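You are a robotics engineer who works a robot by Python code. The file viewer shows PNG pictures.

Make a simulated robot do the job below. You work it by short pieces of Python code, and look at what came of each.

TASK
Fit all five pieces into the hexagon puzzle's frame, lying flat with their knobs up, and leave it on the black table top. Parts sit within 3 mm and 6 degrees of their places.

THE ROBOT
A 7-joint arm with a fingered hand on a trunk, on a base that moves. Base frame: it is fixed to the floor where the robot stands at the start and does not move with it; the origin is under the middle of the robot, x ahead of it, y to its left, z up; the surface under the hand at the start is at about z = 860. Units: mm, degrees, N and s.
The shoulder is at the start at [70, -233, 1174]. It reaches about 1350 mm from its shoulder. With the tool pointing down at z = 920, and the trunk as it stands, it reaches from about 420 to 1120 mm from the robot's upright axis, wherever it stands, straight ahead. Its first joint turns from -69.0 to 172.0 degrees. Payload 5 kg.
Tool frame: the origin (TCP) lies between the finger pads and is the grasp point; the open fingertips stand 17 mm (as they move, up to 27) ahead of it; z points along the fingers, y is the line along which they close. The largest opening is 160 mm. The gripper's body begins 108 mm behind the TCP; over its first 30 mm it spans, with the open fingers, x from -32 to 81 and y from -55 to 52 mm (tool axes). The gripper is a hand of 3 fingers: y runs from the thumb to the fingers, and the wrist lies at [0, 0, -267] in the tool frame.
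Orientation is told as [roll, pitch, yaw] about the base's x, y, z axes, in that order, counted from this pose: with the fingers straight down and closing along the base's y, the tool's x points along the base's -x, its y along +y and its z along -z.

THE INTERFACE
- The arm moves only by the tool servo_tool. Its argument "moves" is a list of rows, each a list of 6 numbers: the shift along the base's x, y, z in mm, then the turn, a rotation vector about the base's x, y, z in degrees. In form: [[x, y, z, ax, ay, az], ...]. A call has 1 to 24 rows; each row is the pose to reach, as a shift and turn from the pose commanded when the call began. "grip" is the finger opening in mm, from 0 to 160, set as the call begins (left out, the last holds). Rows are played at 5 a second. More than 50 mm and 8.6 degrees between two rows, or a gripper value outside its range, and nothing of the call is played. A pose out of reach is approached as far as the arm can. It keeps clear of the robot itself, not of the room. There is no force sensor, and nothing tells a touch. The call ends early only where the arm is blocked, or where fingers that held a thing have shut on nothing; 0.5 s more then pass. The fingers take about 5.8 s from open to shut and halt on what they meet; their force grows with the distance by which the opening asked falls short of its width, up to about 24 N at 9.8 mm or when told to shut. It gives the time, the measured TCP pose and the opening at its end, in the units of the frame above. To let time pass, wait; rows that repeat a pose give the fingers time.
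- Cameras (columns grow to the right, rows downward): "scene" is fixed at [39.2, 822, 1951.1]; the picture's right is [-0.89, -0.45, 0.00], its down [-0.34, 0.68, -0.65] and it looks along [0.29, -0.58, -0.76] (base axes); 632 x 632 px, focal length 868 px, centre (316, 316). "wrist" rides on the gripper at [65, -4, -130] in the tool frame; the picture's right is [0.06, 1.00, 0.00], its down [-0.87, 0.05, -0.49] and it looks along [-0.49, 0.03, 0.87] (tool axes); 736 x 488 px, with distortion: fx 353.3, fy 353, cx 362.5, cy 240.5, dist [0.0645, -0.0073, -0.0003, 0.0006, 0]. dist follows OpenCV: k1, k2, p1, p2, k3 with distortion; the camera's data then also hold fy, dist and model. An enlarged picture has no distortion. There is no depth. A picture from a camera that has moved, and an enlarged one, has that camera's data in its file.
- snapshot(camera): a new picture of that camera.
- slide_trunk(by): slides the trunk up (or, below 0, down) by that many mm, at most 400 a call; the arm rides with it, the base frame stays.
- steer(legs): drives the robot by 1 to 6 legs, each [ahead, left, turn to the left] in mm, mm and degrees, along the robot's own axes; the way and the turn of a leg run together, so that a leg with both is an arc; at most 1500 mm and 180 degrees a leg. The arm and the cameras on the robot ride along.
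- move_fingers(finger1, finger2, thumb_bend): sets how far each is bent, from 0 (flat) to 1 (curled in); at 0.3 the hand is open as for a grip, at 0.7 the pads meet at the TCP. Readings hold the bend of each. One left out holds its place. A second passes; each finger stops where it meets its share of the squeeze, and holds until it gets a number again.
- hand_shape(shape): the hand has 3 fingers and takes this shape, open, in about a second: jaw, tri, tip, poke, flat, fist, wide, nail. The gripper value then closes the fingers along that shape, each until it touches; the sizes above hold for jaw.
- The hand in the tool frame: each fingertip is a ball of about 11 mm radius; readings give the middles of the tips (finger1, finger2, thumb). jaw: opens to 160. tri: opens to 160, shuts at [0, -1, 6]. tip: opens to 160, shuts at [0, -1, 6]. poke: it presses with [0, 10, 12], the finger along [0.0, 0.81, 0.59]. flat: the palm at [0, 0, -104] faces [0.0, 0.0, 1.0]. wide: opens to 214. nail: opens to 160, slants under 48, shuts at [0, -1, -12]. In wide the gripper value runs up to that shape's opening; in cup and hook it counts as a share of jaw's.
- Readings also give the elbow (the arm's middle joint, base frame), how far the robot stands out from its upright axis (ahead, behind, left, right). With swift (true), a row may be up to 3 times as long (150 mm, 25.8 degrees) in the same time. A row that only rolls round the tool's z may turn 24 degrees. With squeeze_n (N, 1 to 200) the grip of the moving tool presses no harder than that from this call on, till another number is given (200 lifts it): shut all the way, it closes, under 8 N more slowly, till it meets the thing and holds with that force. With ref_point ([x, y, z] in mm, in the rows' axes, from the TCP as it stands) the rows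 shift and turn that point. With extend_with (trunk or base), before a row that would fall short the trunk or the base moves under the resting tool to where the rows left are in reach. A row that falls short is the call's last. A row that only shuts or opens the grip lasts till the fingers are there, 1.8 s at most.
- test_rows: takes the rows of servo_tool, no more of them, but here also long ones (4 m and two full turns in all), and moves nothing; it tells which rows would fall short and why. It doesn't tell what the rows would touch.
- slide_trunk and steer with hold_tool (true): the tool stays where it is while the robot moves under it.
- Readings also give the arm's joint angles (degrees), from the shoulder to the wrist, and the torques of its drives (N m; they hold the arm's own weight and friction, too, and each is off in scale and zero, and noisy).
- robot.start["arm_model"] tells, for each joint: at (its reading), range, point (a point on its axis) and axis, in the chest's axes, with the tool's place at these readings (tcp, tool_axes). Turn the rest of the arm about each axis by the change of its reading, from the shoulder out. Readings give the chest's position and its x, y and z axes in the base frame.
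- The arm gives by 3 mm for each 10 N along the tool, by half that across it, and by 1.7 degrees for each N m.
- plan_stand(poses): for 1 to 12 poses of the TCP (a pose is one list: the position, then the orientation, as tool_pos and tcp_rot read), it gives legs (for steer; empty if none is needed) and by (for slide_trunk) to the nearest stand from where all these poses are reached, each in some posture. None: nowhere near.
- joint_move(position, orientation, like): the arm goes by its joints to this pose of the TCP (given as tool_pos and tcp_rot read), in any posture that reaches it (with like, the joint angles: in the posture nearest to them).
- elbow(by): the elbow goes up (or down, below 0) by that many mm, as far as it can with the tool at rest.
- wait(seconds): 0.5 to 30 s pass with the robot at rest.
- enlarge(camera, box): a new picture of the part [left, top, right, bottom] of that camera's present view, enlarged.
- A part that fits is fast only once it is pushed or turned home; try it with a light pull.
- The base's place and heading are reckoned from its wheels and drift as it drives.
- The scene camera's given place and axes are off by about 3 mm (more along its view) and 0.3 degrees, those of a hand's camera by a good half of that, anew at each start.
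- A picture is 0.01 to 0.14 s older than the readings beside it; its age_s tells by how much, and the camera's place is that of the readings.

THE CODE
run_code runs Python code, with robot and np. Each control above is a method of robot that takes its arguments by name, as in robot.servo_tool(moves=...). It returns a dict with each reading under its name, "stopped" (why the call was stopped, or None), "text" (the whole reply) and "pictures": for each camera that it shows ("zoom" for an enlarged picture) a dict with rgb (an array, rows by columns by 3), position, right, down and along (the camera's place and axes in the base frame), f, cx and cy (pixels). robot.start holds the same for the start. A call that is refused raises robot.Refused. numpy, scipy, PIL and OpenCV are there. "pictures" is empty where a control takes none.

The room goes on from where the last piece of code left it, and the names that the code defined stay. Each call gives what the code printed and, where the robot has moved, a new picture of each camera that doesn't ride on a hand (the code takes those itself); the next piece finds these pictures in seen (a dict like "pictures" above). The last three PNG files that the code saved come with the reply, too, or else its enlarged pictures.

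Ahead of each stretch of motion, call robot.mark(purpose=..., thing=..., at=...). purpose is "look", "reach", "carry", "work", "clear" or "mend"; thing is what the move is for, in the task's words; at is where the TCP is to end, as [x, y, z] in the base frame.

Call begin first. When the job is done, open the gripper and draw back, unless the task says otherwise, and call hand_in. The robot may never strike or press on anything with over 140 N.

Request:
begin()

```text
The code runs in /workdir/runs/start0.
time: 0.0
tool_pos: [654.3, 230.6, 1132.7]
tcp_rot: [0.2, 0.0, 0.0]
finger_gap: 160.0
shape: jaw
bend: [0.3, 0.3, 0.3]
fingertips: [[15.4, 89.9, 6.8], [-15.3, 90.9, 6.9], [0.1, -91.8, 5.2]]
joint angles: [125.4, -0.8, -96.8, 88.6, -83.7, 35.3, 89.2]
joint torques: [43.16, 10.02, 11.79, -10.21, -0.01, -0.06, -0.26]
elbow: [526.6, -187.5, 1497.0]
trunk travel left (down, up): [-564.0, 376.0]
robot x, y, heading: [-0.5, -0.3, -0.0]
stands out: [708.0, 280.0, 333.0, 304.0]
chest position: [5.1, -0.0, 1174.1]
chest axes: [[1.0, 0.0, -0.0044], [0.0, 1.0, 0.0009], [0.0044, -0.0009, 1.0]]
at 0 s; pictures: scene
```

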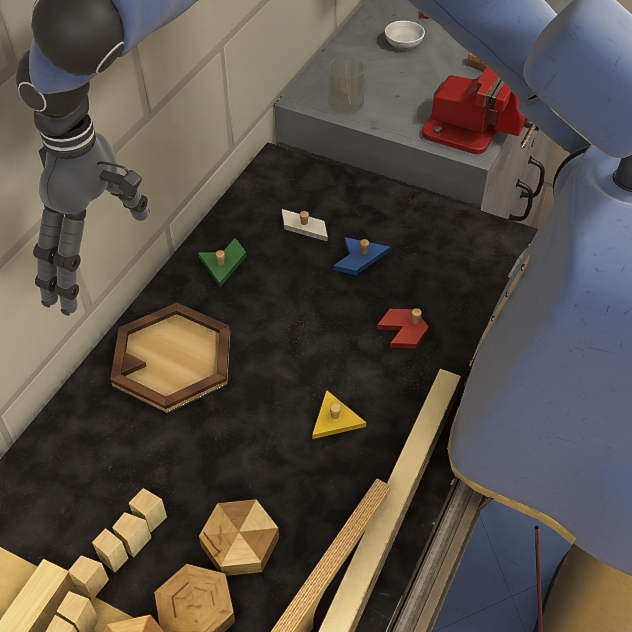

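```python
from PIL import Image
import cv2, json
print({k:(v if k not in('pictures','text') else None) for k,v in robot.start.items()})
def save(p,name,scale=1):
    im=Image.fromarray(np.asarray(p['rgb']).astype(np.uint8))
    if scale!=1: im=im.resize((int(im.width*scale),int(im.height*scale)),Image.LANCZOS)
    im.save(name)
S0=robot.snapshot(camera='scene')['pictures']['scene']
W0=robot.snapshot(camera='wrist')['pictures']['wrist']
print({k:v for k,v in S0.items() if k!='rgb'})
print({k:v for k,v in W0.items() if k!='rgb'})
save(W0,'w0.png',1.5)
Zf=robot.enlarge(camera='scene',box=[100,285,245,430])['pictures']['zoom']
print({k:v for k,v in Zf.items() if k!='rgb'},Zf['rgb'].shape)
save(Zf,'zf.png')
Za=robot.enlarge(camera='scene',box=[180,190,440,450])['pictures']['zoom']
save(Za,'za.png')
```

```text
{'stopped': None, 'text': None, 'time': 0.0, 'tool_pos': [654.3, 230.6, 1132.7], 'tcp_rot': [0.2, 0.0, 0.0], 'finger_gap': 160.0, 'shape': 'jaw', 'bend': [0.3, 0.3, 0.3], 'fingertips': [[15.4, 89.9, 6.8], [-15.3, 90.9, 6.9], [0.1, -91.8, 5.2]], 'joint angles': [125.4, -0.8, -96.8, 88.6, -83.7, 35.3, 89.2], 'joint torques': [43.16, 10.02, 11.79, -10.21, -0.01, -0.06, -0.26], 'elbow': [526.6, -187.5, 1497.0], 'trunk travel left (down, up)': [-564.0, 376.0], 'robot x, y, heading': [-0.5, -0.3, -0.0], 'stands out': [708.0, 280.0, 333.0, 304.0], 'chest position': [5.1, -0.0, 1174.1], 'chest axes': [[1.0, 0.0, -0.0044], [0.0, 1.0, 0.0009], [0.0044, -0.0009, 1.0]], 'pictures': None, 'arm_model': {'at': [125.37, -0.75, -96.79, 88.57, -83.68, 35.33, 89.18], 'range': [[-66.0, 170.0], [-23.0, 147.0], [-147.0, 147.0], [2.0, 144.0], [-84.0, 84.0], [-115.0, 115.0], [-172.0, 172.0]], 'point': [[64.8, -144.2, 1.0], [64.8, -232.2, 1.0], [201.7, -229.9, 99.2], [523.5, -187.1, 324.2], [587.3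, 233.6, 308.0], [642.4, 232.8, 231.6], [642.8, 232.7, 176.6]], 'axis': [[0.0, -1.0, 0.0009], [0.5824, -0.0007, -0.8129], [0.8128, 0.0136, 0.5824], [-0.5796, 0.1189, 0.8062], [0.8111, -0.0111, 0.5848], [0.0142, 0.9999, -0.0007], [0.008, -0.0008, -1.0]], 'slides': [False, False, False, False, False, False, False], 'tcp': [644.5, 232.6, -35.1], 'tool_axes': [[-1.0, -0.0001, -0.008], [-0.0001, 1.0, -0.0008], [0.008, -0.0008, -1.0]]}}
{'position': array([  39.2,  822. , 1951.1]), 'right': array([-0.8925, -0.4511,  0.    ]), 'down': array([-0.3447,  0.682 , -0.645 ]), 'along': array([ 0.291 , -0.5756, -0.7642]), 'f': 868.2, 'cx': 316.0, 'cy': 316.0, 'age_s': 0.095}
{'position': array([ 589.9,  227.7, 1262.4]), 'right': array([-6.250e-02,  9.981e-01,  9.000e-04]), 'down': array([0.8697, 0.054 , 0.4906]), 'along': array([ 0.4896,  0.0314, -0.8713]), 'f': 353.3, 'cx': 362.5, 'cy': 240.5, 'fy': 353.0, 'dist': array([ 0.0645, -0.0073, -0.0003,  0.0006,  0.    ]), 'model': 'radial', 'age_s': 0.049}
{'position': array([  39.2,  822. , 1951.1]), 'right': array([-0.8925, -0.4511,  0.    ]), 'down': array([-0.3447,  0.682 , -0.645 ]), 'along': array([ 0.291 , -0.5756, -0.7642]), 'f': 3784.2, 'cx': 941.5, 'cy': 135.1, 'age_s': 0.095} (632, 632, 3)
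at 0 s; pictures: w0.png, zf.png, za.png
```

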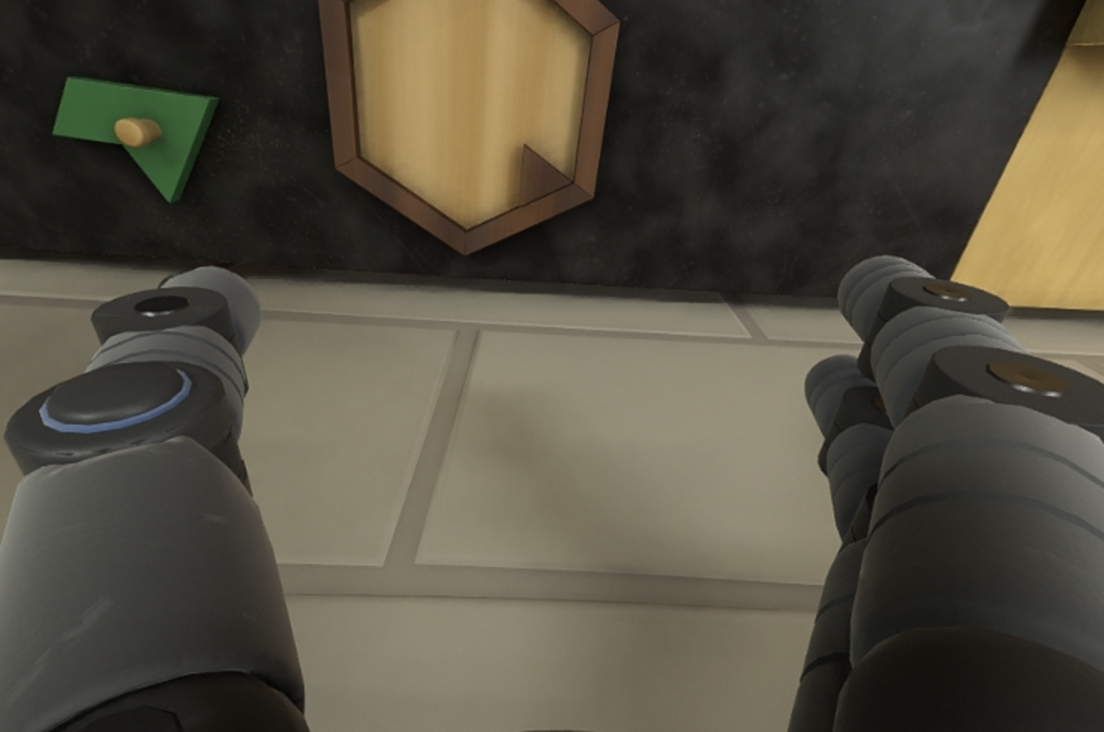

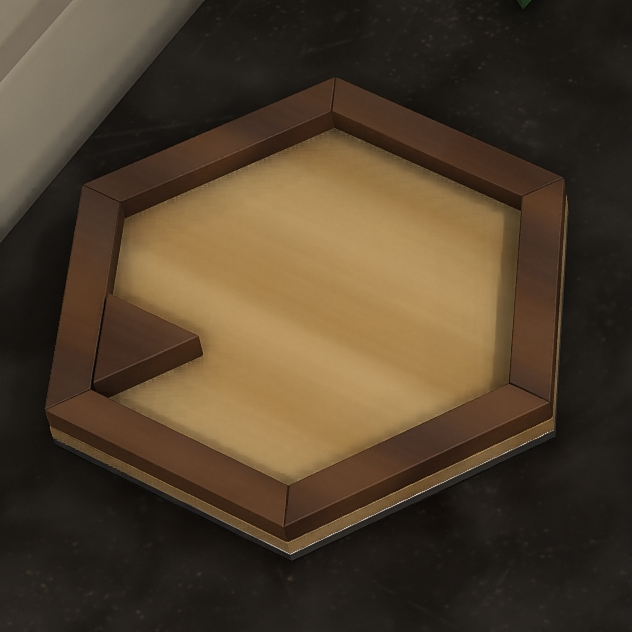

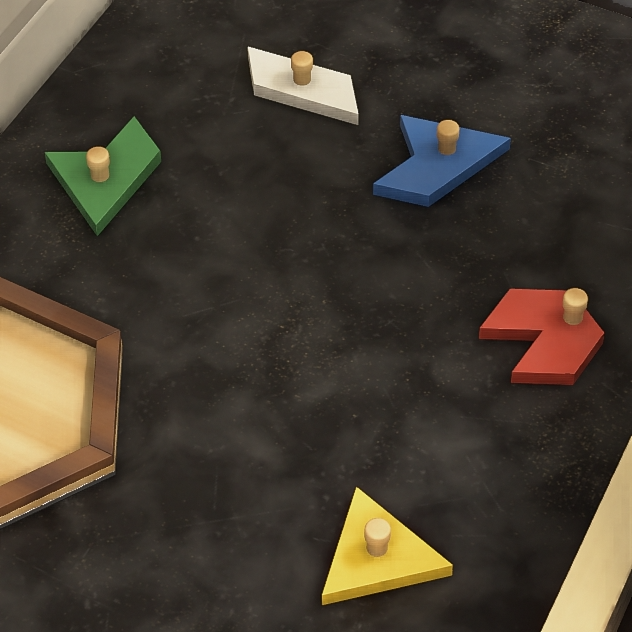

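```python
cent={'green':(222,261),'white':(305,224),'blue':(362,255),'red':(403,327),'yellow':(338,414)}
Z={}
for k,(u,v) in cent.items():
    Z[k]=robot.enlarge(camera='scene',box=[u-40,v-40,u+40,v+40])['pictures']['zoom']
    save(Z[k],f'z_{k}.png')
def tile(names,out,cols=2):
    ims=[Image.open(n) for n in names]
    w,h=ims[0].size
    rows=(len(ims)+cols-1)//cols
    T=Image.new('RGB',(w*cols,h*rows))
    for i,m in enumerate(ims): T.paste(m,((i%cols)*w,(i//cols)*h))
    T.save(out)
tile(['z_green.png','z_white.png'],'t1.png')
tile(['z_blue.png','z_red.png'],'t2.png')
tile(['z_yellow.png'],'t3.png',1)
```

```text
at 0 s; pictures: t1.png, t2.png, t3.png
```

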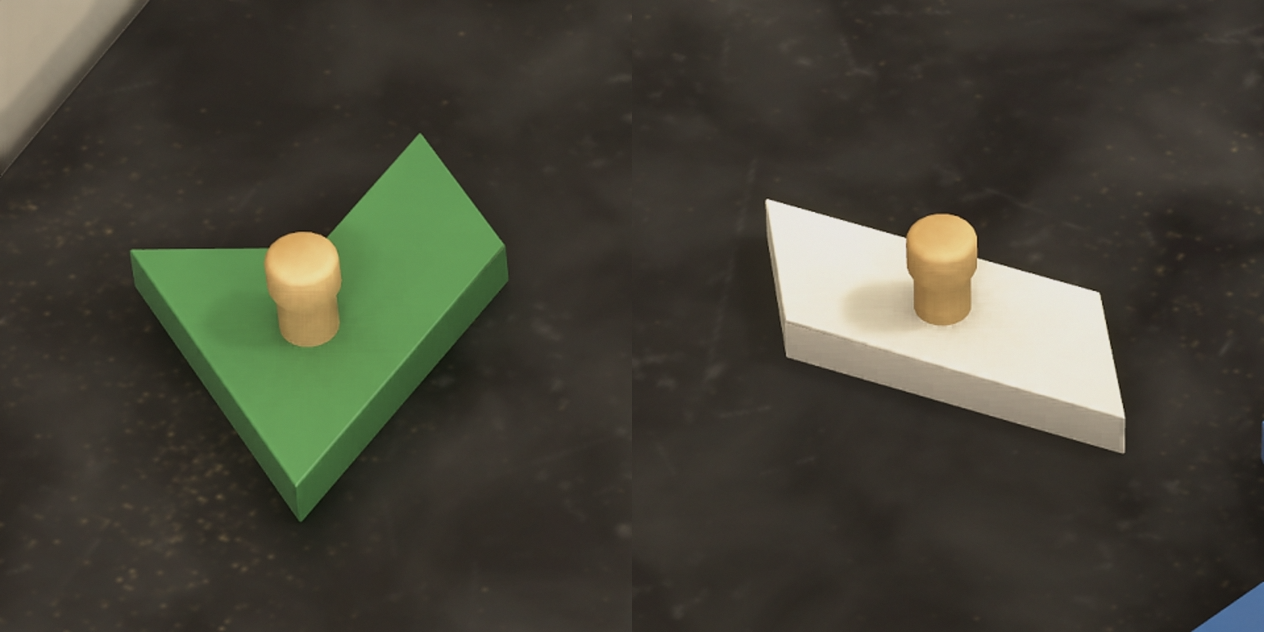

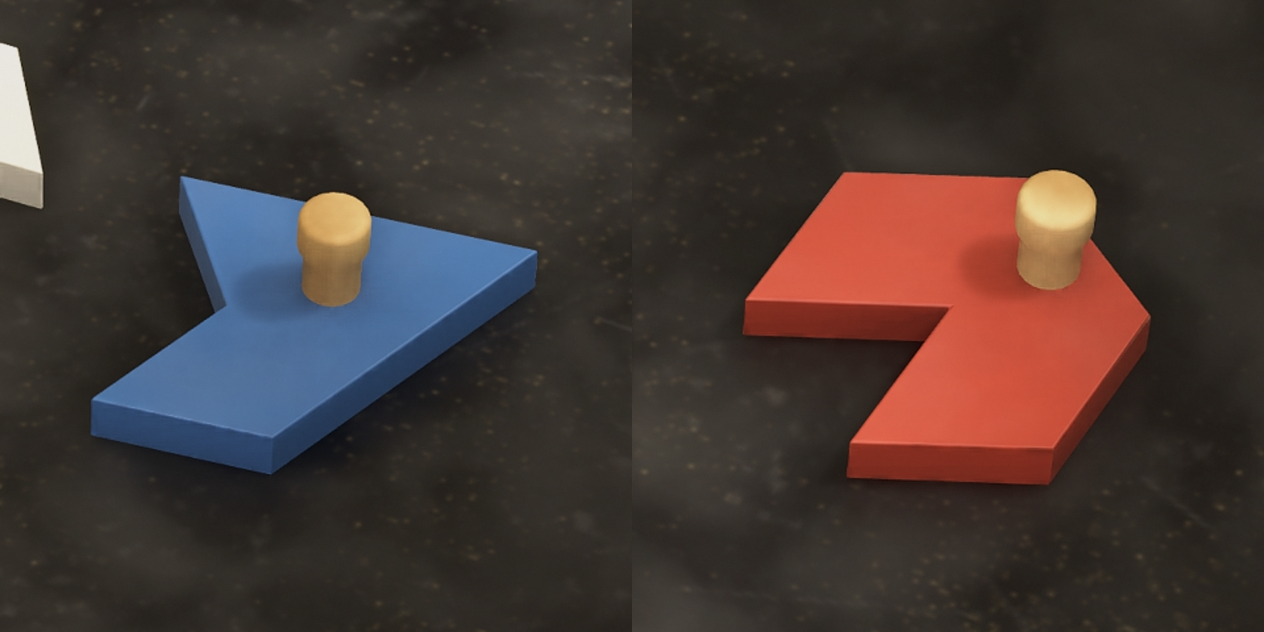

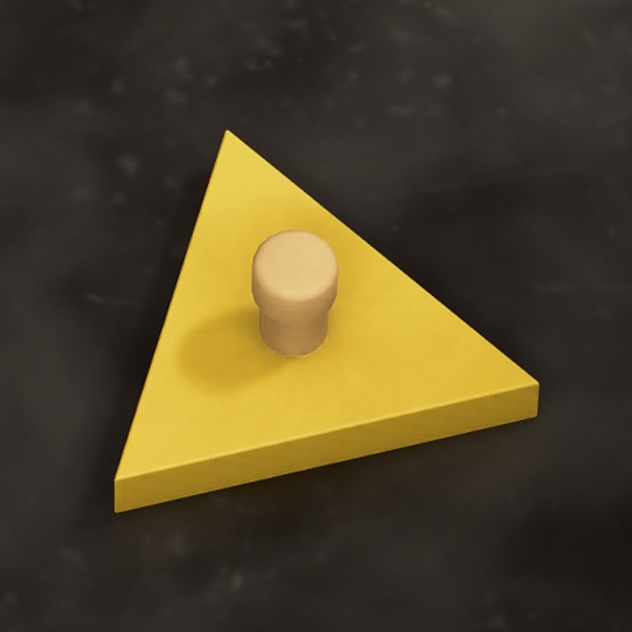

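```python
def axes(p):
    R=np.array([p['right'],p['down'],p['along']],float)
    U,_,Vt=np.linalg.svd(R); return U@Vt
def ray(p,uv):
    uv=np.atleast_2d(np.array(uv,float))
    if 'dist' in p and p['dist'] is not None:
        K=np.array([[p['f'],0,p['cx']],[0,p.get('fy',p['f']),p['cy']],[0,0,1]])
        n=cv2.undistortPoints(uv.reshape(-1,1,2),K,np.array(p['dist'])).reshape(-1,2)
    else:
        n=(uv-[p['cx'],p['cy']])/[p['f'],p.get('fy',p['f'])]
    d=np.c_[n,np.ones(len(n))]@axes(p)
    return d/np.linalg.norm(d,axis=1)[:,None]
def bp(p,uv,z):
    d=ray(p,uv);o=np.array(p['position'])
    return o+d*((z-o[2])/d[:,2])[:,None]
def proj(p,X):
    X=np.atleast_2d(np.array(X,float))
    c=(X-np.array(p['position']))@axes(p).T
    x=c[:,0]/c[:,2];y=c[:,1]/c[:,2]
    if 'dist' in p and p['dist'] is not None:
        k1,k2,p1,p2,k3=p['dist'];r2=x*x+y*y;s=1+k1*r2+k2*r2**2+k3*r2**3
        x,y=x*s+2*p1*x*y+p2*(r2+2*x*x),y*s+p1*(r2+2*y*y)+2*p2*x*y
    return np.c_[x*p['f']+p['cx'],y*p.get('fy',p['f'])+p['cy']]
def tri(obs):
    A=np.zeros((3,3));b=np.zeros(3)
    for p,uv in obs:
        d=ray(p,uv)[0];M=np.eye(3)-np.outer(d,d);A+=M;b+=M@np.array(p['position'])
    X=np.linalg.solve(A,b)
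    return X,[np.linalg.norm(np.cross(X-np.array(p['position']),ray(p,uv)[0])) for p,uv in obs]
np.set_printoptions(precision=1,suppress=True)
px={'green':[(131,250),(297,486),(505,244),(420,133)],
'white':[(766-632,199),(785-632,320),(1125-632,418),(1100-632,292)],
'blue':[(181,177),(226,305),(92,400),(273,436),(537,251)],
'red':[(844-632,172),(746-632,299),(950-632,306),(850-632,442),(1053-632,448),(1150-632,316)],
'yellow':[(227,129),(115,480),(539,382)]}
for k in px:
    P=bp(Z[k],px[k],870)
    print(k,P[:,:2].tolist().__repr__()[:0],P[:,:2],np.linalg.norm(P-np.roll(P,-1,0),axis=1))
fo=[(335,77),(82,186),(46,411),(285,527),(551,402),(565,177)]
fi=[(333,111),(121,203),(91,390),(288,485),(510,382),(522,196)]
for q in(fo,fi):
    P=bp(Zf,q,878);print(P,np.linalg.norm(P-np.roll(P,-1,0),axis=1),P.mean(0))
WZf=robot.enlarge(camera='wrist',box=[180,0,450,180])['pictures']['zoom'];save(WZf,'a.png')
WZg=robot.enlarge(camera='wrist',box=[15,40,165,140])['pictures']['zoom'];save(WZg,'b.png')
print({k:v for k,v in WZf.items() if k!='rgb'},WZf['rgb'].shape)
```

```text
green  [[697.8 -28.9]
 [629.1  15. ]
 [625.3 -67.5]
 [659.4 -89. ]] [81.5 82.7 40.3 71.3]
white  [[ 620.7 -191.2]
 [ 597.9 -157.9]
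 [ 515.3 -164.5]
 [ 538.4 -198.3]] [40.4 82.9 40.9 82.7]
blue  [[ 487.2 -177.3]
 [ 461.2 -145.8]
 [ 474.8 -106.8]
 [ 435.2 -114.8]
 [ 406.9 -191.9]] [40.8 41.4 40.4 82.1 81.6]
red  [[349.7 -60.9]
 [353.8 -20.4]
 [315.9 -37.5]
 [319.9   4.2]
 [282.9 -12.8]
 [278.4 -53.5]] [40.6 41.6 41.9 40.7 41.  71.7]
yellow  [[369.6 132.2]
 [352.9 212.5]
 [291.9 157.6]] [82.  82.1 81.7]
[[664.2  91.  878. ]
 [718.2 177.7 878. ]
 [670.3 267.5 878. ]
 [568.8 270.9 878. ]
 [514.7 184.5 878. ]
 [562.2  94.1 878. ]] [102.2 101.8 101.5 101.9 102.2 102. ] [616.4 181.  878. ]
[[655.7 105.6 878. ]
 [700.8 178.  878. ]
 [661.5 252.9 878. ]
 [577.5 255.8 878. ]
 [532.  183.6 878. ]
 [571.7 109.  878. ]] [85.3 84.6 84.1 85.4 84.5 84.1] [616.5 180.8 878. ]
{'position': array([ 589.9,  227.7, 1262.4]), 'right': array([-0.1,  1. ,  0. ]), 'down': array([0.9, 0.1, 0.5]), 'along': array([ 0.5,  0. , -0.9]), 'f': 976.2, 'cx': 495.7, 'cy': 648.6, 'age_s': 0.049} (486, 736, 3)
at 0 s; pictures: a.png, b.png
```

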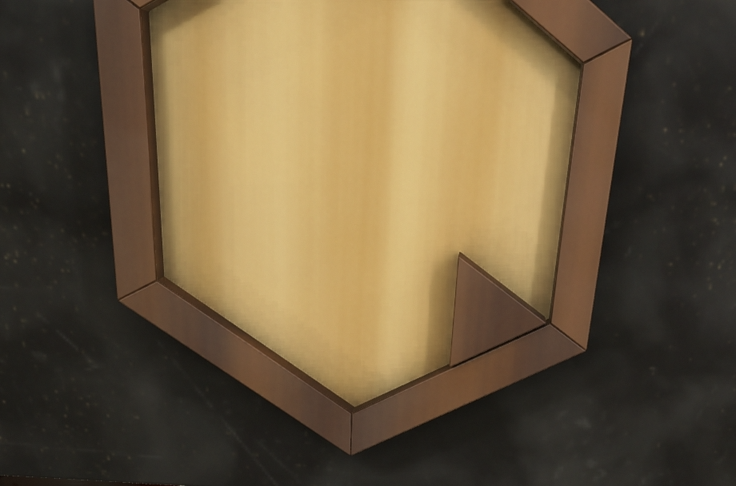

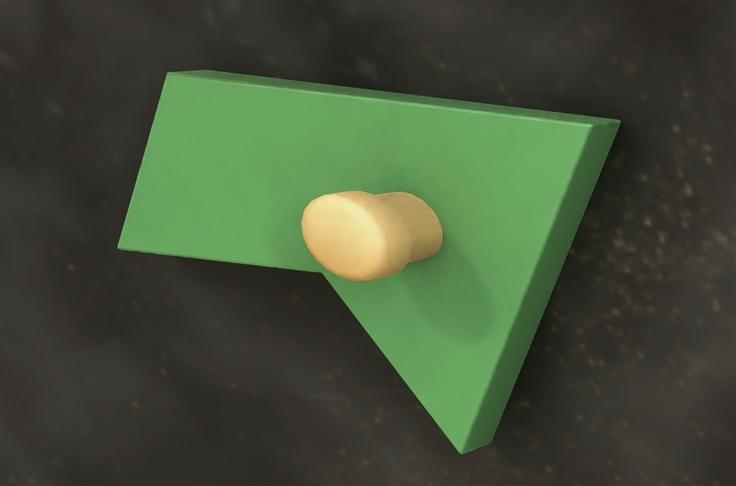

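```python
wo={0:(118,300),1:(351,455),2:(586,349),3:(631,40)}
wi={0:(156,279),1:(352,412),2:(551,324),3:(583,64),5:(141,8)}
for i,uv in wo.items(): print('o',i,tri([(Zf,fo[i]),(WZf,uv)]))
for i,uv in wi.items(): print('i',i,tri([(Zf,fi[i]),(WZf,uv)]))
print('tri',tri([(Zf,(198,336)),(WZf,(459,253))]))
wg=[(461,453),(591,126),(167,72),(118,248)]
for a,b in zip(px['green'],wg): print('g',tri([(Z['green'],a),(WZg,b)]))
print('g bottom',tri([(Z['green'],(301,521)),(WZg,(620,121))]))
print('g knob top',tri([(Z['green'],(303,259)),(WZg,(344,233))]))
# heights from vertical edges
def height(p,top,bot,ztop):
    T=bp(p,top,ztop)[0]
    zs=np.linspace(-40,40,1601)
    e=[np.linalg.norm(proj(p,T+[0,0,z])[0]-bot) for z in zs]
    return zs[np.argmin(e)],min(e)
print(height(Z['green'],(297,486),(301,521),870),height(Z['yellow'],(115,480),(115,513),870),height(Z['blue'],(273,436),(272,474),870))
print('frame',height(Zf,(285,527),(288,541),878),height(Zf,(285,527),(292,560),878),height(Zf,(333,111),(335,128),878),height(Zf,(198,336),(203,353),878))
print('knob',height(Z['yellow'],(293.5,326),(295,265),870))
```

```text
o 0 (array([664.9,  90. , 876.7]), [np.float64(0.14653959411900325), np.float64(0.14653959411891918)])
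o 1 (array([719.7, 176.8, 876.2]), [np.float64(0.3469716912554293), np.float64(0.34697169125567934)])
o 2 (array([671. , 267.7, 877.8]), [np.float64(0.6430827773837205), np.float64(0.6430827773838133)])
o 3 (array([569.3, 271.6, 878.3]), [np.float64(0.8117071464746284), np.float64(0.8117071464746319)])
i 0 (array([656.2, 105.2, 877.3]), [np.float64(0.06340177882370782), np.float64(0.0634017788236981)])
i 1 (array([701.7, 177.5, 877. ]), [np.float64(0.29996977482835996), np.float64(0.29996977482855613)])
i 2 (array([662.3, 253.2, 877.9]), [np.float64(0.8616028796822578), np.float64(0.8616028796819697)])
i 3 (array([577.4, 256.5, 878.7]), [np.float64(0.45277128024755936), np.float64(0.45277128024787644)])
i 5 (array([571.1, 109.9, 879.3]), [np.float64(0.08933241198850292), np.float64(0.08933241198837523)])
tri (array([639.7, 217.8, 880.9]), [np.float64(0.04926869904781307), np.float64(0.049268699047891544)])
g (array([699.6, -31.9, 866.9]), [np.float64(0.5014527883310912), np.float64(0.501452788331069)])
g (array([630.6,  12.6, 867.1]), [np.float64(0.30275827175315684), np.float64(0.3027582717530172)])
g (array([625.6, -68.4, 869.7]), [np.float64(0.4435954471256648), np.float64(0.44359544712562266)])
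g (array([660. , -90.3, 869.4]), [np.float64(0.6051910063921659), np.float64(0.6051910063923248)])
g bottom (array([630.3,  13.1, 856.6]), [np.float64(0.28189270195281774), np.float64(0.2818927019527801)])
g knob top (array([650.6, -27.5, 890.8]), [np.float64(0.513361232226599), np.float64(0.5133612322269174)])
(np.float64(-11.099999999999998), np.float64(0.40336617127897817)) (np.float64(-11.349999999999998), np.float64(0.19335602471646643)) (np.float64(-12.049999999999997), np.float64(0.979019087404197))
frame (np.float64(-8.45), np.float64(0.27335981869705855)) (np.float64(-20.049999999999997), np.float64(0.7140886172918666)) (np.float64(-9.7), np.float64(1.1944095009570315)) (np.float64(-10.149999999999999), np.float64(0.7534663461100283))
knob (np.float64(20.35), np.float64(0.3483685552283194))
at 0 s; pictures: none, as the robot has not moved
```

```python
from matplotlib.path import Path
```

```text
Traceback (most recent call last):
  File "code5", line 1, in <module>
    from matplotlib.path import Path
ModuleNotFoundError: No module named 'matplotlib'
at 0 s; pictures: none, as the robot has not moved
```

```python
def R2(a): a=np.radians(a);return np.array([[np.cos(a),-np.sin(a)],[np.sin(a),np.cos(a)]])
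E=np.array([[1,0],[.5,np.sqrt(3)/2]])
meas={k:bp(Z[k],px[k],869)[:,:2] for k in px}
meas['green']=np.vstack([meas['green'],bp(WZg,(323,272),869)[:,:2]])
r=meas['red'];meas['red']=np.vstack([r,r[0]+r[5]-r[2]])
shape={};pose0={}
for k,P in meas.items():
    d=P[1]-P[0];th=np.degrees(np.arctan2(d[1],d[0]))
    L=np.round(((P-P[0])@R2(th))/41.5@np.linalg.inv(E)).astype(int)
    V=L@E
    area=0.5*np.sum(V[:,0]*np.roll(V[:,1],-1)-V[:,1]*np.roll(V[:,0],-1))
    shape[k]=L;pose0[k]=(P[0],th)
    print(k,L.tolist(),round(th,1),area/(np.sqrt(3)/4))
cells=[]
for i in range(-4,5):
    for j in range(-4,5):
        cells+= [np.array([i+1/3,j+1/3])@E,np.array([i+2/3,j+2/3])@E]
def inside(V,c): return cv2.pointPolygonTest(V.astype(np.float32),(float(c[0]),float(c[1])),False)>0
HEX=np.array([[2,0],[0,2],[-2,2],[-2,0],[0,-2],[2,-2]])@E
FIX=np.array([[0,1],[1,1],[0,2]])@E
free=[c for c in cells if inside(HEX,c) and not inside(FIX,c)]
print(len(free))
n={'green':5,'white':4,'blue':5,'red':5,'yellow':4}
pl={}
for k in shape:
    pl[k]=[]
    for rot in range(0,360,60):
        for i in range(-2,3):
            for j in range(-2,3):
                V=shape[k]@E@R2(rot).T+np.array([i,j])@E
                s=frozenset(m for m,c in enumerate(free) if inside(V,c))
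                if len(s)==n[k]: pl[k].append((s,rot,(i,j)))
sols=[]
ks=list(shape)
def rec(m,used,cur):
    if m==5: sols.append(dict(cur));return
    for s,rot,t in pl[ks[m]]:
        if not s&used: rec(m+1,used|s,cur+[(ks[m],(rot,t))])
rec(0,frozenset(),[])
wrap=lambda a:(a+180)%360-180
for s in sols: print({k:(v,round(wrap(v[0]-2-pose0[k][1]))) for k,v in s.items()})
```

```text
green [[0, 0], [2, 0], [0, 2], [-1, 2], [0, 1]] 147.4 5.000000000000001
white [[0, 0], [1, 0], [1, 2], [0, 2]] 124.4 4.0
blue [[0, 0], [1, 0], [2, -1], [2, 0], [0, 2]] 129.6 5.0
red [[0, 0], [1, 0], [0, 1], [1, 1], [0, 2], [-1, 2], [-1, 1]] 84.2 5.0
yellow [[0, 0], [2, 0], [0, 2]] 101.7 4.0
23
{'green': ((240, (0, 0)), 91), 'white': ((0, (-2, 0)), -126), 'blue': ((120, (1, 0)), -12), 'red': ((180, (1, 1)), 94), 'yellow': ((60, (0, -2)), -44)}
{'green': ((240, (0, 0)), 91), 'white': ((0, (-2, 0)), -126), 'blue': ((120, (1, 0)), -12), 'red': ((180, (1, 1)), 94), 'yellow': ((180, (0, 0)), 76)}
{'green': ((240, (0, 0)), 91), 'white': ((0, (-2, 0)), -126), 'blue': ((120, (1, 0)), -12), 'red': ((180, (1, 1)), 94), 'yellow': ((300, (-2, 0)), -164)}
{'green': ((240, (0, 0)), 91), 'white': ((180, (-1, 2)), 54), 'blue': ((120, (1, 0)), -12), 'red': ((180, (1, 1)), 94), 'yellow': ((60, (0, -2)), -44)}
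{'green': ((240, (0, 0)), 91), 'white': ((180, (-1, 2)), 54), 'blue': ((120, (1, 0)), -12), 'red': ((180, (1, 1)), 94), 'yellow': ((180, (0, 0)), 76)}
{'green': ((240, (0, 0)), 91), 'white': ((180, (-1, 2)), 54), 'blue': ((120, (1, 0)), -12), 'red': ((180, (1, 1)), 94), 'yellow': ((300, (-2, 0)), -164)}
at 0 s; pictures: none, as the robot has not moved
```

```python
from scipy.optimize import least_squares
from scipy.ndimage import map_coordinates, gaussian_filter
from scipy.spatial.transform import Rotation as Rot
np.set_printoptions(precision=2,suppress=True,linewidth=160)
def inset(V,c):
    out=[]
    for i in range(len(V)):
        a,b,d=V[i-1],V[i],V[(i+1)%len(V)]
        t1=(b-a)/np.linalg.norm(b-a);t2=(d-b)/np.linalg.norm(d-b)
        n1=np.array([-t1[1],t1[0]]);n2=np.array([-t2[1],t2[0]])
        out.append(b+c*(n1+n2)/(1+n1@n2))
    return np.array(out)
def ortho(p,c,half,z,res=0.25):
    # top view: right = -y, up = +x
    n=int(2*half/res);g=(np.arange(n)-n/2)*res
    X=np.stack([c[0]-g[:,None]+0*g[None,:],c[1]-g[None,:]+0*g[:,None],np.full((n,n),z)],-1).reshape(-1,3)
    uv=proj(p,X).reshape(n,n,2).astype(np.float32)
    return cv2.remap(np.asarray(p['rgb']).astype(np.uint8),uv[...,0],uv[...,1],cv2.INTER_LINEAR)
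im=ortho(S0,(480,100),450,858,1.0).copy()
for x in range(100,901,100):
    cv2.line(im,(0,450-(x-480)),(900,450-(x-480)),(0,255,255),1);cv2.putText(im,f'x{x}',(2,448-(x-480)),0,0.45,(0,255,255))
for y in range(-300,501,100):
    cv2.line(im,(450-(y-100),0),(450-(y-100),900),(0,255,255),1);cv2.putText(im,f'y{y}',(452-(y-100),12),0,0.45,(0,255,255))
Image.fromarray(im).save('a.png')
kb={'green':(309,322),'white':(942.5-632,303),'blue':(331.5,283),'red':(1049.5-632,263),'yellow':(293.5,327)}
kt={'green':(303,259),'white':(941-632,239),'blue':(335,219),'red':(1057-632,200),'yellow':(295,264)}
for k in kb:
    B=bp(Z[k],kb[k],869)[0]
    def f(q): return (inset(shape[k]@E*42,0.6)@R2(q[2]).T+q[:2]-meas[k]).ravel()
    s=least_squares(f,[*pose0[k][0],pose0[k][1]]);q=s.x
    print(k,B,q,np.abs(s.fun).max().round(2),'knob lattice',(B[:2]-q[:2])@R2(q[2])/42@np.linalg.inv(E),height(Z[k],kb[k],kt[k],869))
print('wall/table edge',bp(W0,[(20,173),(300,190),(500,199)],858))
print(robot.plan_stand(poses=[[300,-58,890,0,0,-45],[338,167,890,0,0,20],[455,-160,890,0,0,0],[650,-27,890,0,0,-45],[660,180,900,0,0,45]]))
```

```text
green [652.16 -28.47 869.  ] [699.8  -30.   147.45] 0.92 knob lattice [0.64 0.67] (np.float64(19.550000000000004), np.float64(1.5869503642949947))
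white [ 569.15 -179.87  869.  ] [ 622.37 -192.79  124.63] 0.28 knob lattice [0.47 1.  ] (np.float64(19.800000000000004), np.float64(0.5924401371320854))
blue [ 443.69 -163.32  869.  ] [ 489.08 -178.76  130.19] 0.53 knob lattice [0.64 0.68] (np.float64(19.900000000000006), np.float64(0.35215712650890707))
red [302.38 -58.11 869.  ] [350.64 -61.9   84.19] 0.77 knob lattice [-0.69  1.33] (np.float64(19.950000000000003), np.float64(1.1230601006958965))
yellow [338.55 166.69 869.  ] [370.81 130.74 101.87] 0.17 knob lattice [0.66 0.66] (np.float64(21.0), np.float64(0.40211413692481335))
wall/table edge [[ 753.62 -150.88  858.  ]
 [ 751.67  162.28  858.  ]
 [ 748.71  406.06  858.  ]]
{'stopped': None, 'text': 'legs: [[-150.0, 0.0, 0.0]]\nby: 0.0', 'legs': [[-150.0, 0.0, 0.0]], 'by': 0.0, 'pictures': {}}
at 0 s; pictures: scene, a.png
```

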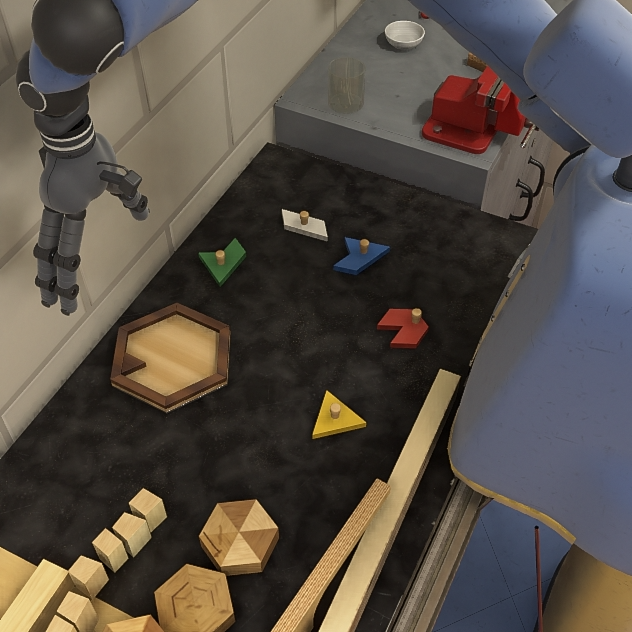

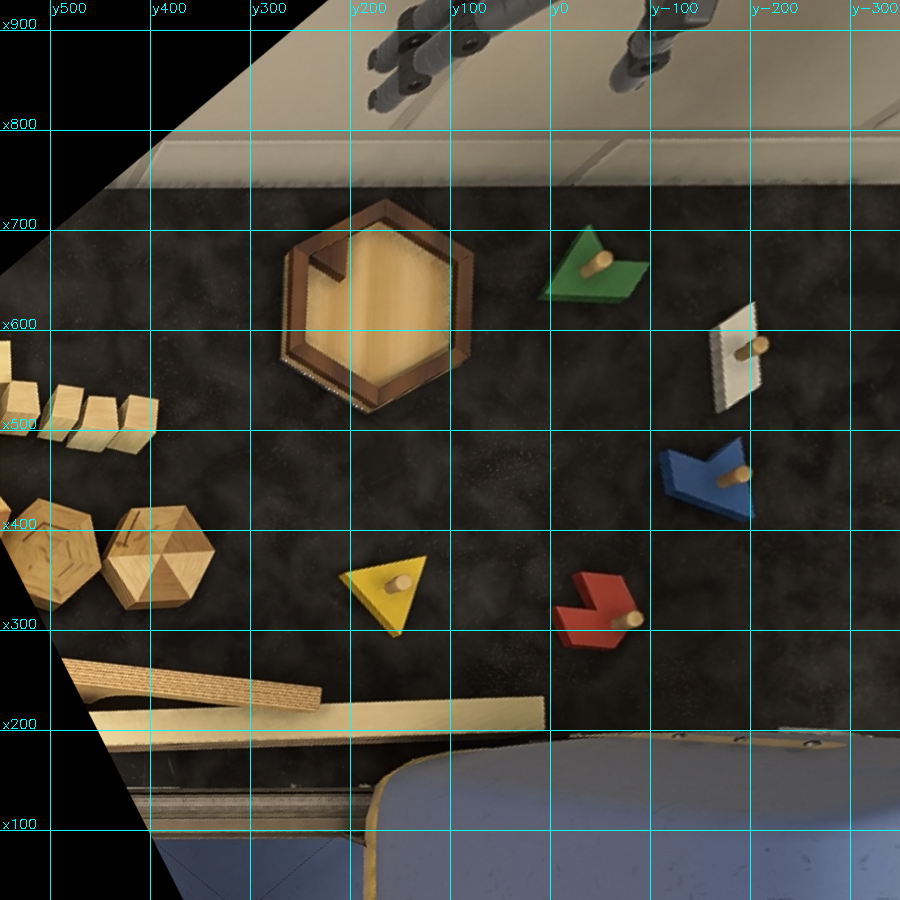

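```python
sol={'green':(240,(0,0)),'white':(180,(-1,2)),'blue':(120,(1,0)),'red':(180,(1,1)),'yellow':(60,(0,-2))}
knobL={'green':(2/3,2/3),'white':(.5,1),'blue':(2/3,2/3),'red':(-2/3,4/3),'yellow':(2/3,2/3)}
A=42.0
FR=np.array([617,180.6,-1.9])
im=np.zeros((800,800,3),np.uint8)
col={'green':(60,160,60),'white':(230,230,230),'blue':(50,90,200),'red':(210,50,40),'yellow':(230,200,40)}
tp=lambda P:np.c_[400-(P[:,1]-FR[1])*4,400-(P[:,0]-FR[0])*4].astype(np.int32)
tk={}
for k,(rot,t) in sol.items():
    V=(shape[k]@E@R2(rot).T+np.array(t)@E)*A@R2(FR[2]).T+FR[:2]
    K=(np.array([knobL[k]])@E@R2(rot).T+np.array(t)@E)*A@R2(FR[2]).T+FR[:2]
    tk[k]=K[0]
    cv2.fillPoly(im,[tp(V)],col[k]);cv2.circle(im,tuple(int(v) for v in tp(K)[0]),32,(120,80,30),-1)
    print(k,K)
Image.fromarray(im).save('a.png')
p0=np.array(robot.start['tool_pos'])
def tr(pts):
    rows=[[*(np.array(p[:3])-p0),0,0,p[3]] for p in pts]
    return robot.test_rows(moves=[[float(v) for v in r] for r in rows])['text']
for name,p in [('red',[302,-58,890,-45]),('red',[302,-58,890,-90]),('red',[302,-58,890,-135]),('red',[302,-58,890,0]),('red',[302,-58,890,90]),('yellow',[338,167,890,0]),('yellow',[338,167,890,45]),('blue',[444,-163,890,0]),('white',[569,-180,890,-45]),('green',[652,-28,890,-45]),('green',[652,-28,890,-90]),('f',[670,150,890,45]),('f',[670,150,890,-45]),('f',[570,200,890,45]),('f',[570,200,890,-45])]:
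    print(name,p,tr([[p[0],p[1],960,p[3]],p]),'\n')
```

```text
green [[615.39 132.13]]
white [[576.23 218.35]]
blue [[617.8  204.84]]
red [[679.56 166.39]]
yellow [[574.22 157.76]]
red [302, -58, 890, -45] would fall short: row 1, 2 (row 1: joint 4 at its end (1 is at the shoulder); short by 116.0 mm and 11.0 degrees; the last pose is in reach with the trunk moved by 300.0 mm; with extend_with the robot looks for a place from which the rows are in reach)
fingertips at the last pose, as now bent (base frame): [[354.0, 17.0, 883.0], [375.0, -4.0, 883.0], [236.0, -122.0, 885.0]] 

red [302, -58, 890, -90] would fall short: row 1, 2 (row 1: joint 5, 7 at its end (1 is at the shoulder); short by 200.0 mm and 37.0 degrees; the last pose is in reach with the trunk moved by 300.0 mm; with extend_with the robot looks for a place from which the rows are in reach)
fingertips at the last pose, as now bent (base frame): [[391.0, -42.0, 883.0], [391.0, -72.0, 883.0], [209.0, -57.0, 885.0]] 

red [302, -58, 890, -135] would fall short: row 1, 2 (row 1: joint 5, 7 at its end (1 is at the shoulder); short by 270.0 mm and 75.0 degrees; the last pose is in reach with the trunk moved by 300.0 mm; with extend_with the robot looks for a place from which the rows are in reach)
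fingertips at the last pose, as now bent (base frame): [[375.0, -110.0, 883.0], [354.0, -131.0, 883.0], [236.0, 8.0, 885.0]] 

red [302, -58, 890, 0] would fall short: row 1, 2 (row 1: joint 4 at its end (1 is at the shoulder); short by 116.0 mm and 0.0 degrees; the last pose is in reach with the trunk moved by 300.0 mm; with extend_with the robot looks for a place from which the rows are in reach)
fingertips at the last pose, as now bent (base frame): [[286.0, 33.0, 883.0], [316.0, 33.0, 883.0], [301.0, -149.0, 885.0]] 

red [302, -58, 890, 90] would fall short: row 1, 2 (row 1: joint 4 at its end (1 is at the shoulder); short by 116.0 mm and 21.0 degrees; the last pose is in reach with the trunk moved by 300.0 mm; with extend_with the robot looks for a place from which the rows are in reach)
fingertips at the last pose, as now bent (base frame): [[211.0, -72.0, 883.0], [211.0, -42.0, 883.0], [393.0, -57.0, 885.0]] 

yellow [338, 167, 890, 0] every row is in reach
fingertips at the last pose, as now bent (base frame): [[322.0, 258.0, 883.0], [352.0, 258.0, 883.0], [337.0, 76.0, 885.0]] 

yellow [338, 167, 890, 45] every row is in reach
fingertips at the last pose, as now bent (base frame): [[263.0, 221.0, 883.0], [284.0, 242.0, 883.0], [402.0, 103.0, 885.0]] 

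blue [444, -163, 890, 0] would fall short: row 1, 2 (row 1: joint 3, 4 at its end (1 is at the shoulder); short by 25.0 mm and 2.0 degrees; the last pose is in reach with the trunk moved by 150.0 mm; with extend_with the robot looks for a place from which the rows are in reach)
fingertips at the last pose, as now bent (base frame): [[428.0, -72.0, 883.0], [458.0, -72.0, 883.0], [443.0, -254.0, 885.0]] 

white [569, -180, 890, -45] every row is in reach
fingertips at the last pose, as now bent (base frame): [[621.0, -105.0, 883.0], [642.0, -126.0, 883.0], [503.0, -244.0, 885.0]] 

green [652, -28, 890, -45] every row is in reach
fingertips at the last pose, as now bent (base frame): [[704.0, 47.0, 883.0], [725.0, 26.0, 883.0], [586.0, -92.0, 885.0]] 

green [652, -28, 890, -90] would fall short: row 1, 2 (row 1: joint 5, 7 at its end (1 is at the shoulder); short by 21.0 mm and 6.0 degrees; another posture of the arm reaches the last pose; with extend_with the robot looks for a place from which the rows are in reach)
fingertips at the last pose, as now bent (base frame): [[741.0, -12.0, 883.0], [741.0, -42.0, 883.0], [559.0, -27.0, 885.0]] 

f [670, 150, 890, 45] every row is in reach
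fingertips at the last pose, as now bent (base frame): [[595.0, 204.0, 883.0], [616.0, 225.0, 883.0], [734.0, 86.0, 885.0]] 

f [670, 150, 890, -45] every row is in reach
fingertips at the last pose, as now bent (base frame): [[722.0, 225.0, 883.0], [743.0, 204.0, 883.0], [604.0, 86.0, 885.0]] 

f [570, 200, 890, 45] every row is in reach
fingertips at the last pose, as now bent (base frame): [[495.0, 254.0, 883.0], [516.0, 275.0, 883.0], [634.0, 136.0, 885.0]] 

f [570, 200, 890, -45] every row is in reach
fingertips at the last pose, as now bent (base frame): [[622.0, 275.0, 883.0], [643.0, 254.0, 883.0], [504.0, 136.0, 885.0]]
at 0 s; pictures: scene, a.png
```

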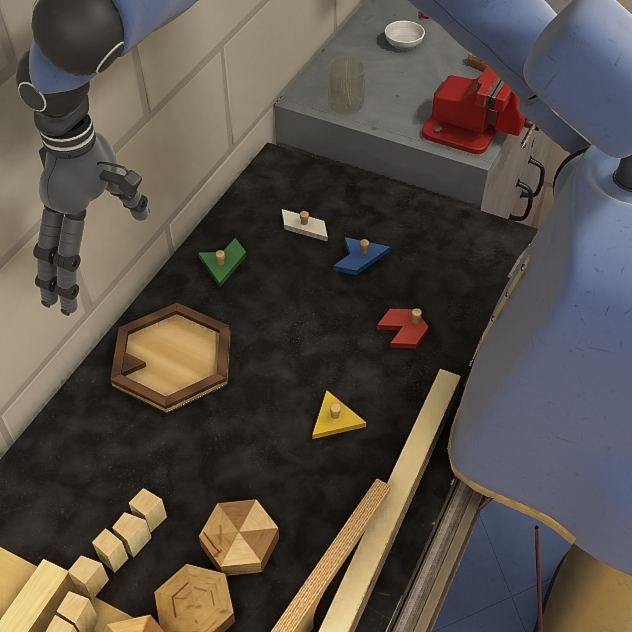

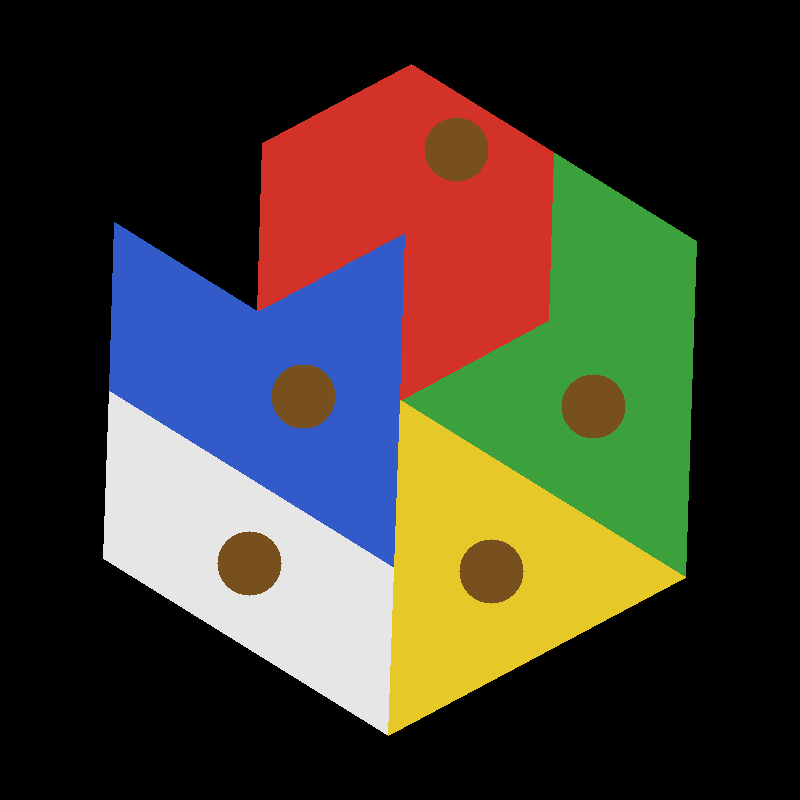

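```python
def T(pos,rv=(0,0,0),yaw=0):
    M=np.eye(4);M[:3,:3]=Rot.from_rotvec(np.radians(rv)).as_matrix()@Rot.from_euler('z',yaw,degrees=True).as_matrix();M[:3,3]=pos;return M
def ap(M,X): return np.atleast_2d(X)@M[:3,:3].T+M[:3,3]
def camT(p):
    M=np.eye(4);M[:3,:3]=axes(p).T;M[:3,3]=p['position'];return M
def withT(p,M):
    q=dict(p);q['position']=M[:3,3];q['right'],q['down'],q['along']=M[:3,0],M[:3,1],M[:3,2];return q
D=dict(a=42.0,c=0.6,t=11.0,ri=84.7,ro=102.0)
def outline(k,D=D):  # about the knob
    return inset(shape[k]@E*D['a'],D['c'])-np.array(knobL[k])@E*D['a']
def edges(k,D=D):  # object frame: z=0 top face; material on the left of each edge
    out=[]
    if k=='frame':
        H=HEX/2
        for i in range(6): out.append((np.r_[H[i]*D['ro'],0],np.r_[H[(i+1)%6]*D['ro'],0],'top'))
        for i in range(6): out.append((np.r_[H[(i+1)%6]*D['ri'],0],np.r_[H[i]*D['ri'],0],'top'))
        return out
    V=outline(k,D)
    for z,kind in((0,'top'),(-D['t'],'bot')):
        for i in range(len(V)): out.append((np.r_[V[i],z],np.r_[V[(i+1)%len(V)],z],kind))
    return out
def iscol(k,c):
    r,g,b=c[...,0]+1e-3,c[...,1]+1e-3,c[...,2]+1e-3
    if k=='green': return (g>1.25*r)&(g>1.25*b)
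    if k=='blue': return (b>1.35*r)&(b>1.1*g)
    if k=='red': return (r>2.0*g)&(r>55)
    if k=='yellow': return (g>2.0*b)&(g>0.72*r)&(r>70)
    if k=='white': return (b>0.72*r)&(r>110)&(r>=b)
    if k=='frame': return (r>1.2*g)&(r<2.1*g)&(r>1.25*b)&(g<125)
def detect(p,k,M,rng=6,step=2.0,skip=(),minG=2.5):
    img=p.get('_s')
    if img is None: img=p['_s']=gaussian_filter(np.asarray(p['rgb']).astype(float),(0.9,0.9,0))
    h,w=img.shape[:2];out=[];cam=np.array(p['position'])
    for ei,(a,b,kind) in enumerate(edges(k)):
        if ei in skip: continue
        L=np.linalg.norm(b-a);t=(b-a)/L;nout=np.array([t[1],-t[0],0])
        mid=ap(M,(a+b)/2)[0];v=cam-mid;v/=np.linalg.norm(v);fac=(M[:3,:3]@nout)@v
        wpx=fac*D['t']*p['f']/np.linalg.norm(cam-mid)*abs(v[2])  # width of the side face in px
        if kind=='bot' and wpx<2: continue
        if kind=='top' and 0<wpx<6: continue
        r=rng if wpx<=0 else min(rng,max(2,wpx*0.45))
        s=np.arange(2.5,L-2.5,step);X=a+s[:,None]*t
        uv=proj(p,ap(M,X));tg=proj(p,ap(M,X+t*.5))-uv;tg/=np.linalg.norm(tg,axis=1)[:,None]
        nn=np.c_[tg[:,1],-tg[:,0]];nn*=np.sign(np.sum(nn*(proj(p,ap(M,X+nout*.5))-uv),1))[:,None]
        o=np.arange(-r-4,r+4.01,0.5)
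        for u,m in zip(uv,nn):
            P=u+o[:,None]*m
            if P.min()<1 or P[:,0].max()>w-2 or P[:,1].max()>h-2: continue
            c=np.stack([map_coordinates(img[...,j],[P[:,1],P[:,0]],order=1) for j in range(3)],-1)
            g=np.zeros(len(o));g[1:-1]=np.linalg.norm(c[2:]-c[:-2],axis=1)
            ic=iscol(k,c);ok=np.zeros(len(o),bool)
            ok[8:-8]=ic[2:-14]
            if k!='frame':
                ok[8:-8]&= (ic[14:-2] if (kind=='top' and wpx>0) else ~ic[14:-2])
            g2=np.where(ok,g,0);j=int(np.argmax(g2))
            if g2[j]<minG or g[j]<g[j-1] or g[j]<g[j+1]: continue
            dj=0.5*(g[j-1]-g[j+1])/(g[j-1]-2*g[j]+g[j+1]-1e-9)
            out.append((ei,*(u+(o[j]+dj*.5)*m)))
    return np.array(out).reshape(-1,3)
def resid(p,k,M,det,D=D):  # mm, across the ray
    if len(det)==0: return np.zeros(0)
    ed=edges(k,D);a=ap(M,np.array([e[0] for e in ed]));b=ap(M,np.array([e[1] for e in ed]))
    i=det[:,0].astype(int);d=ray(p,det[:,1:]);n=np.cross(b[i]-a[i],d);n/=np.linalg.norm(n,axis=1)[:,None]
    return np.sum(n*(a[i]-np.array(p['position'])),1)
def draw(p,items,name,dets=(),sc=1.5):
    im=cv2.resize(np.asarray(p['rgb']).astype(np.uint8),None,fx=sc,fy=sc,interpolation=cv2.INTER_CUBIC)
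    for k,M in items:
        for a,b,kind in edges(k):
            if kind=='bot': continue
            uv=(proj(p,ap(M,a+np.linspace(0,1,8)[:,None]*(b-a)))+.5)*sc-.5
            cv2.polylines(im,[np.round(uv*16).astype(np.int32)],False,(0,255,255),1,cv2.LINE_AA,4)
    for d in dets:
        for _,u,v in d: cv2.circle(im,(int(round((u+.5)*sc-.5)),int(round((v+.5)*sc-.5))),1,(255,0,255),-1)
    Image.fromarray(im).save(name)
def fit_flat(p,k,q,z,rngs=(10,5,3)):
    q=np.array(q,float)
    for r in rngs:
        det=detect(p,k,T([q[0],q[1],z],yaw=q[2]),r)
        s=least_squares(lambda q:resid(p,k,T([q[0],q[1],z],yaw=q[2]),det),q,loss='soft_l1',f_scale=0.2);q=s.x
    return q,det,s.fun
Z['frame']=Zf
Q={};DET={}
for k in list(shape)+['frame']:
    q0=FR if k=='frame' else [*bp(Z[k],kb[k],869)[0][:2],pose0[k][1]]
    z=878 if k=='frame' else 869
    Q[k],DET[k],f=fit_flat(Z[k],k,q0,z)
    print(k,Q[k],len(f),f.std().round(2),[ (int(e),round(float(np.median(f[DET[k][:,0]==e])),2)) for e in np.unique(DET[k][:,0])])
    draw(Z[k],[(k,T([*Q[k][:2],z],yaw=Q[k][2]))],f'f_{k}.png',[DET[k]],1)
tile([f'f_{k}.png' for k in Q],'a.png',3)
WZw=robot.enlarge(camera='wrist',box=[180,150,560,420])['pictures']['zoom'];save(WZw,'b.png')
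Zw=robot.enlarge(camera='scene',box=[0,150,300,450])['pictures']['zoom'];save(Zw,'c.png')
```

```text
green [651.44 -27.37 147.4 ] 206 0.11 [(0, -0.04), (1, -0.01), (2, 0.16), (3, 0.13), (4, 0.2), (5, 0.17), (6, 0.16)]
white [ 568.28 -178.75  124.35] 126 0.14 [(1, -0.02), (2, 0.0), (3, 0.2), (5, 0.19)]
blue [ 443.49 -162.16  129.97] 182 0.12 [(0, -0.02), (1, 0.11), (2, 0.02), (3, -0.0), (4, 0.27), (5, 0.12), (7, 0.24), (8, 0.19)]
red [302.47 -57.05  84.4 ] 172 0.13 [(0, 0.07), (1, 0.01), (2, 0.17), (3, -0.04), (4, -0.09), (5, 0.24), (6, 0.23), (8, 0.19), (10, 0.23), (11, 0.26)]
yellow [338.47 167.02 101.81] 156 0.07 [(0, 0.18), (1, 0.03), (2, 0.21), (4, 0.15)]
frame [616.91 180.88  -2.19] 445 0.13 [(0, -0.04), (1, 0.0), (2, -0.01), (4, 0.07), (5, -0.1), (7, -0.05), (8, 0.11), (9, 0.2), (10, -0.1), (11, 0.12)]
at 0 s; pictures: a.png, b.png, c.png
```

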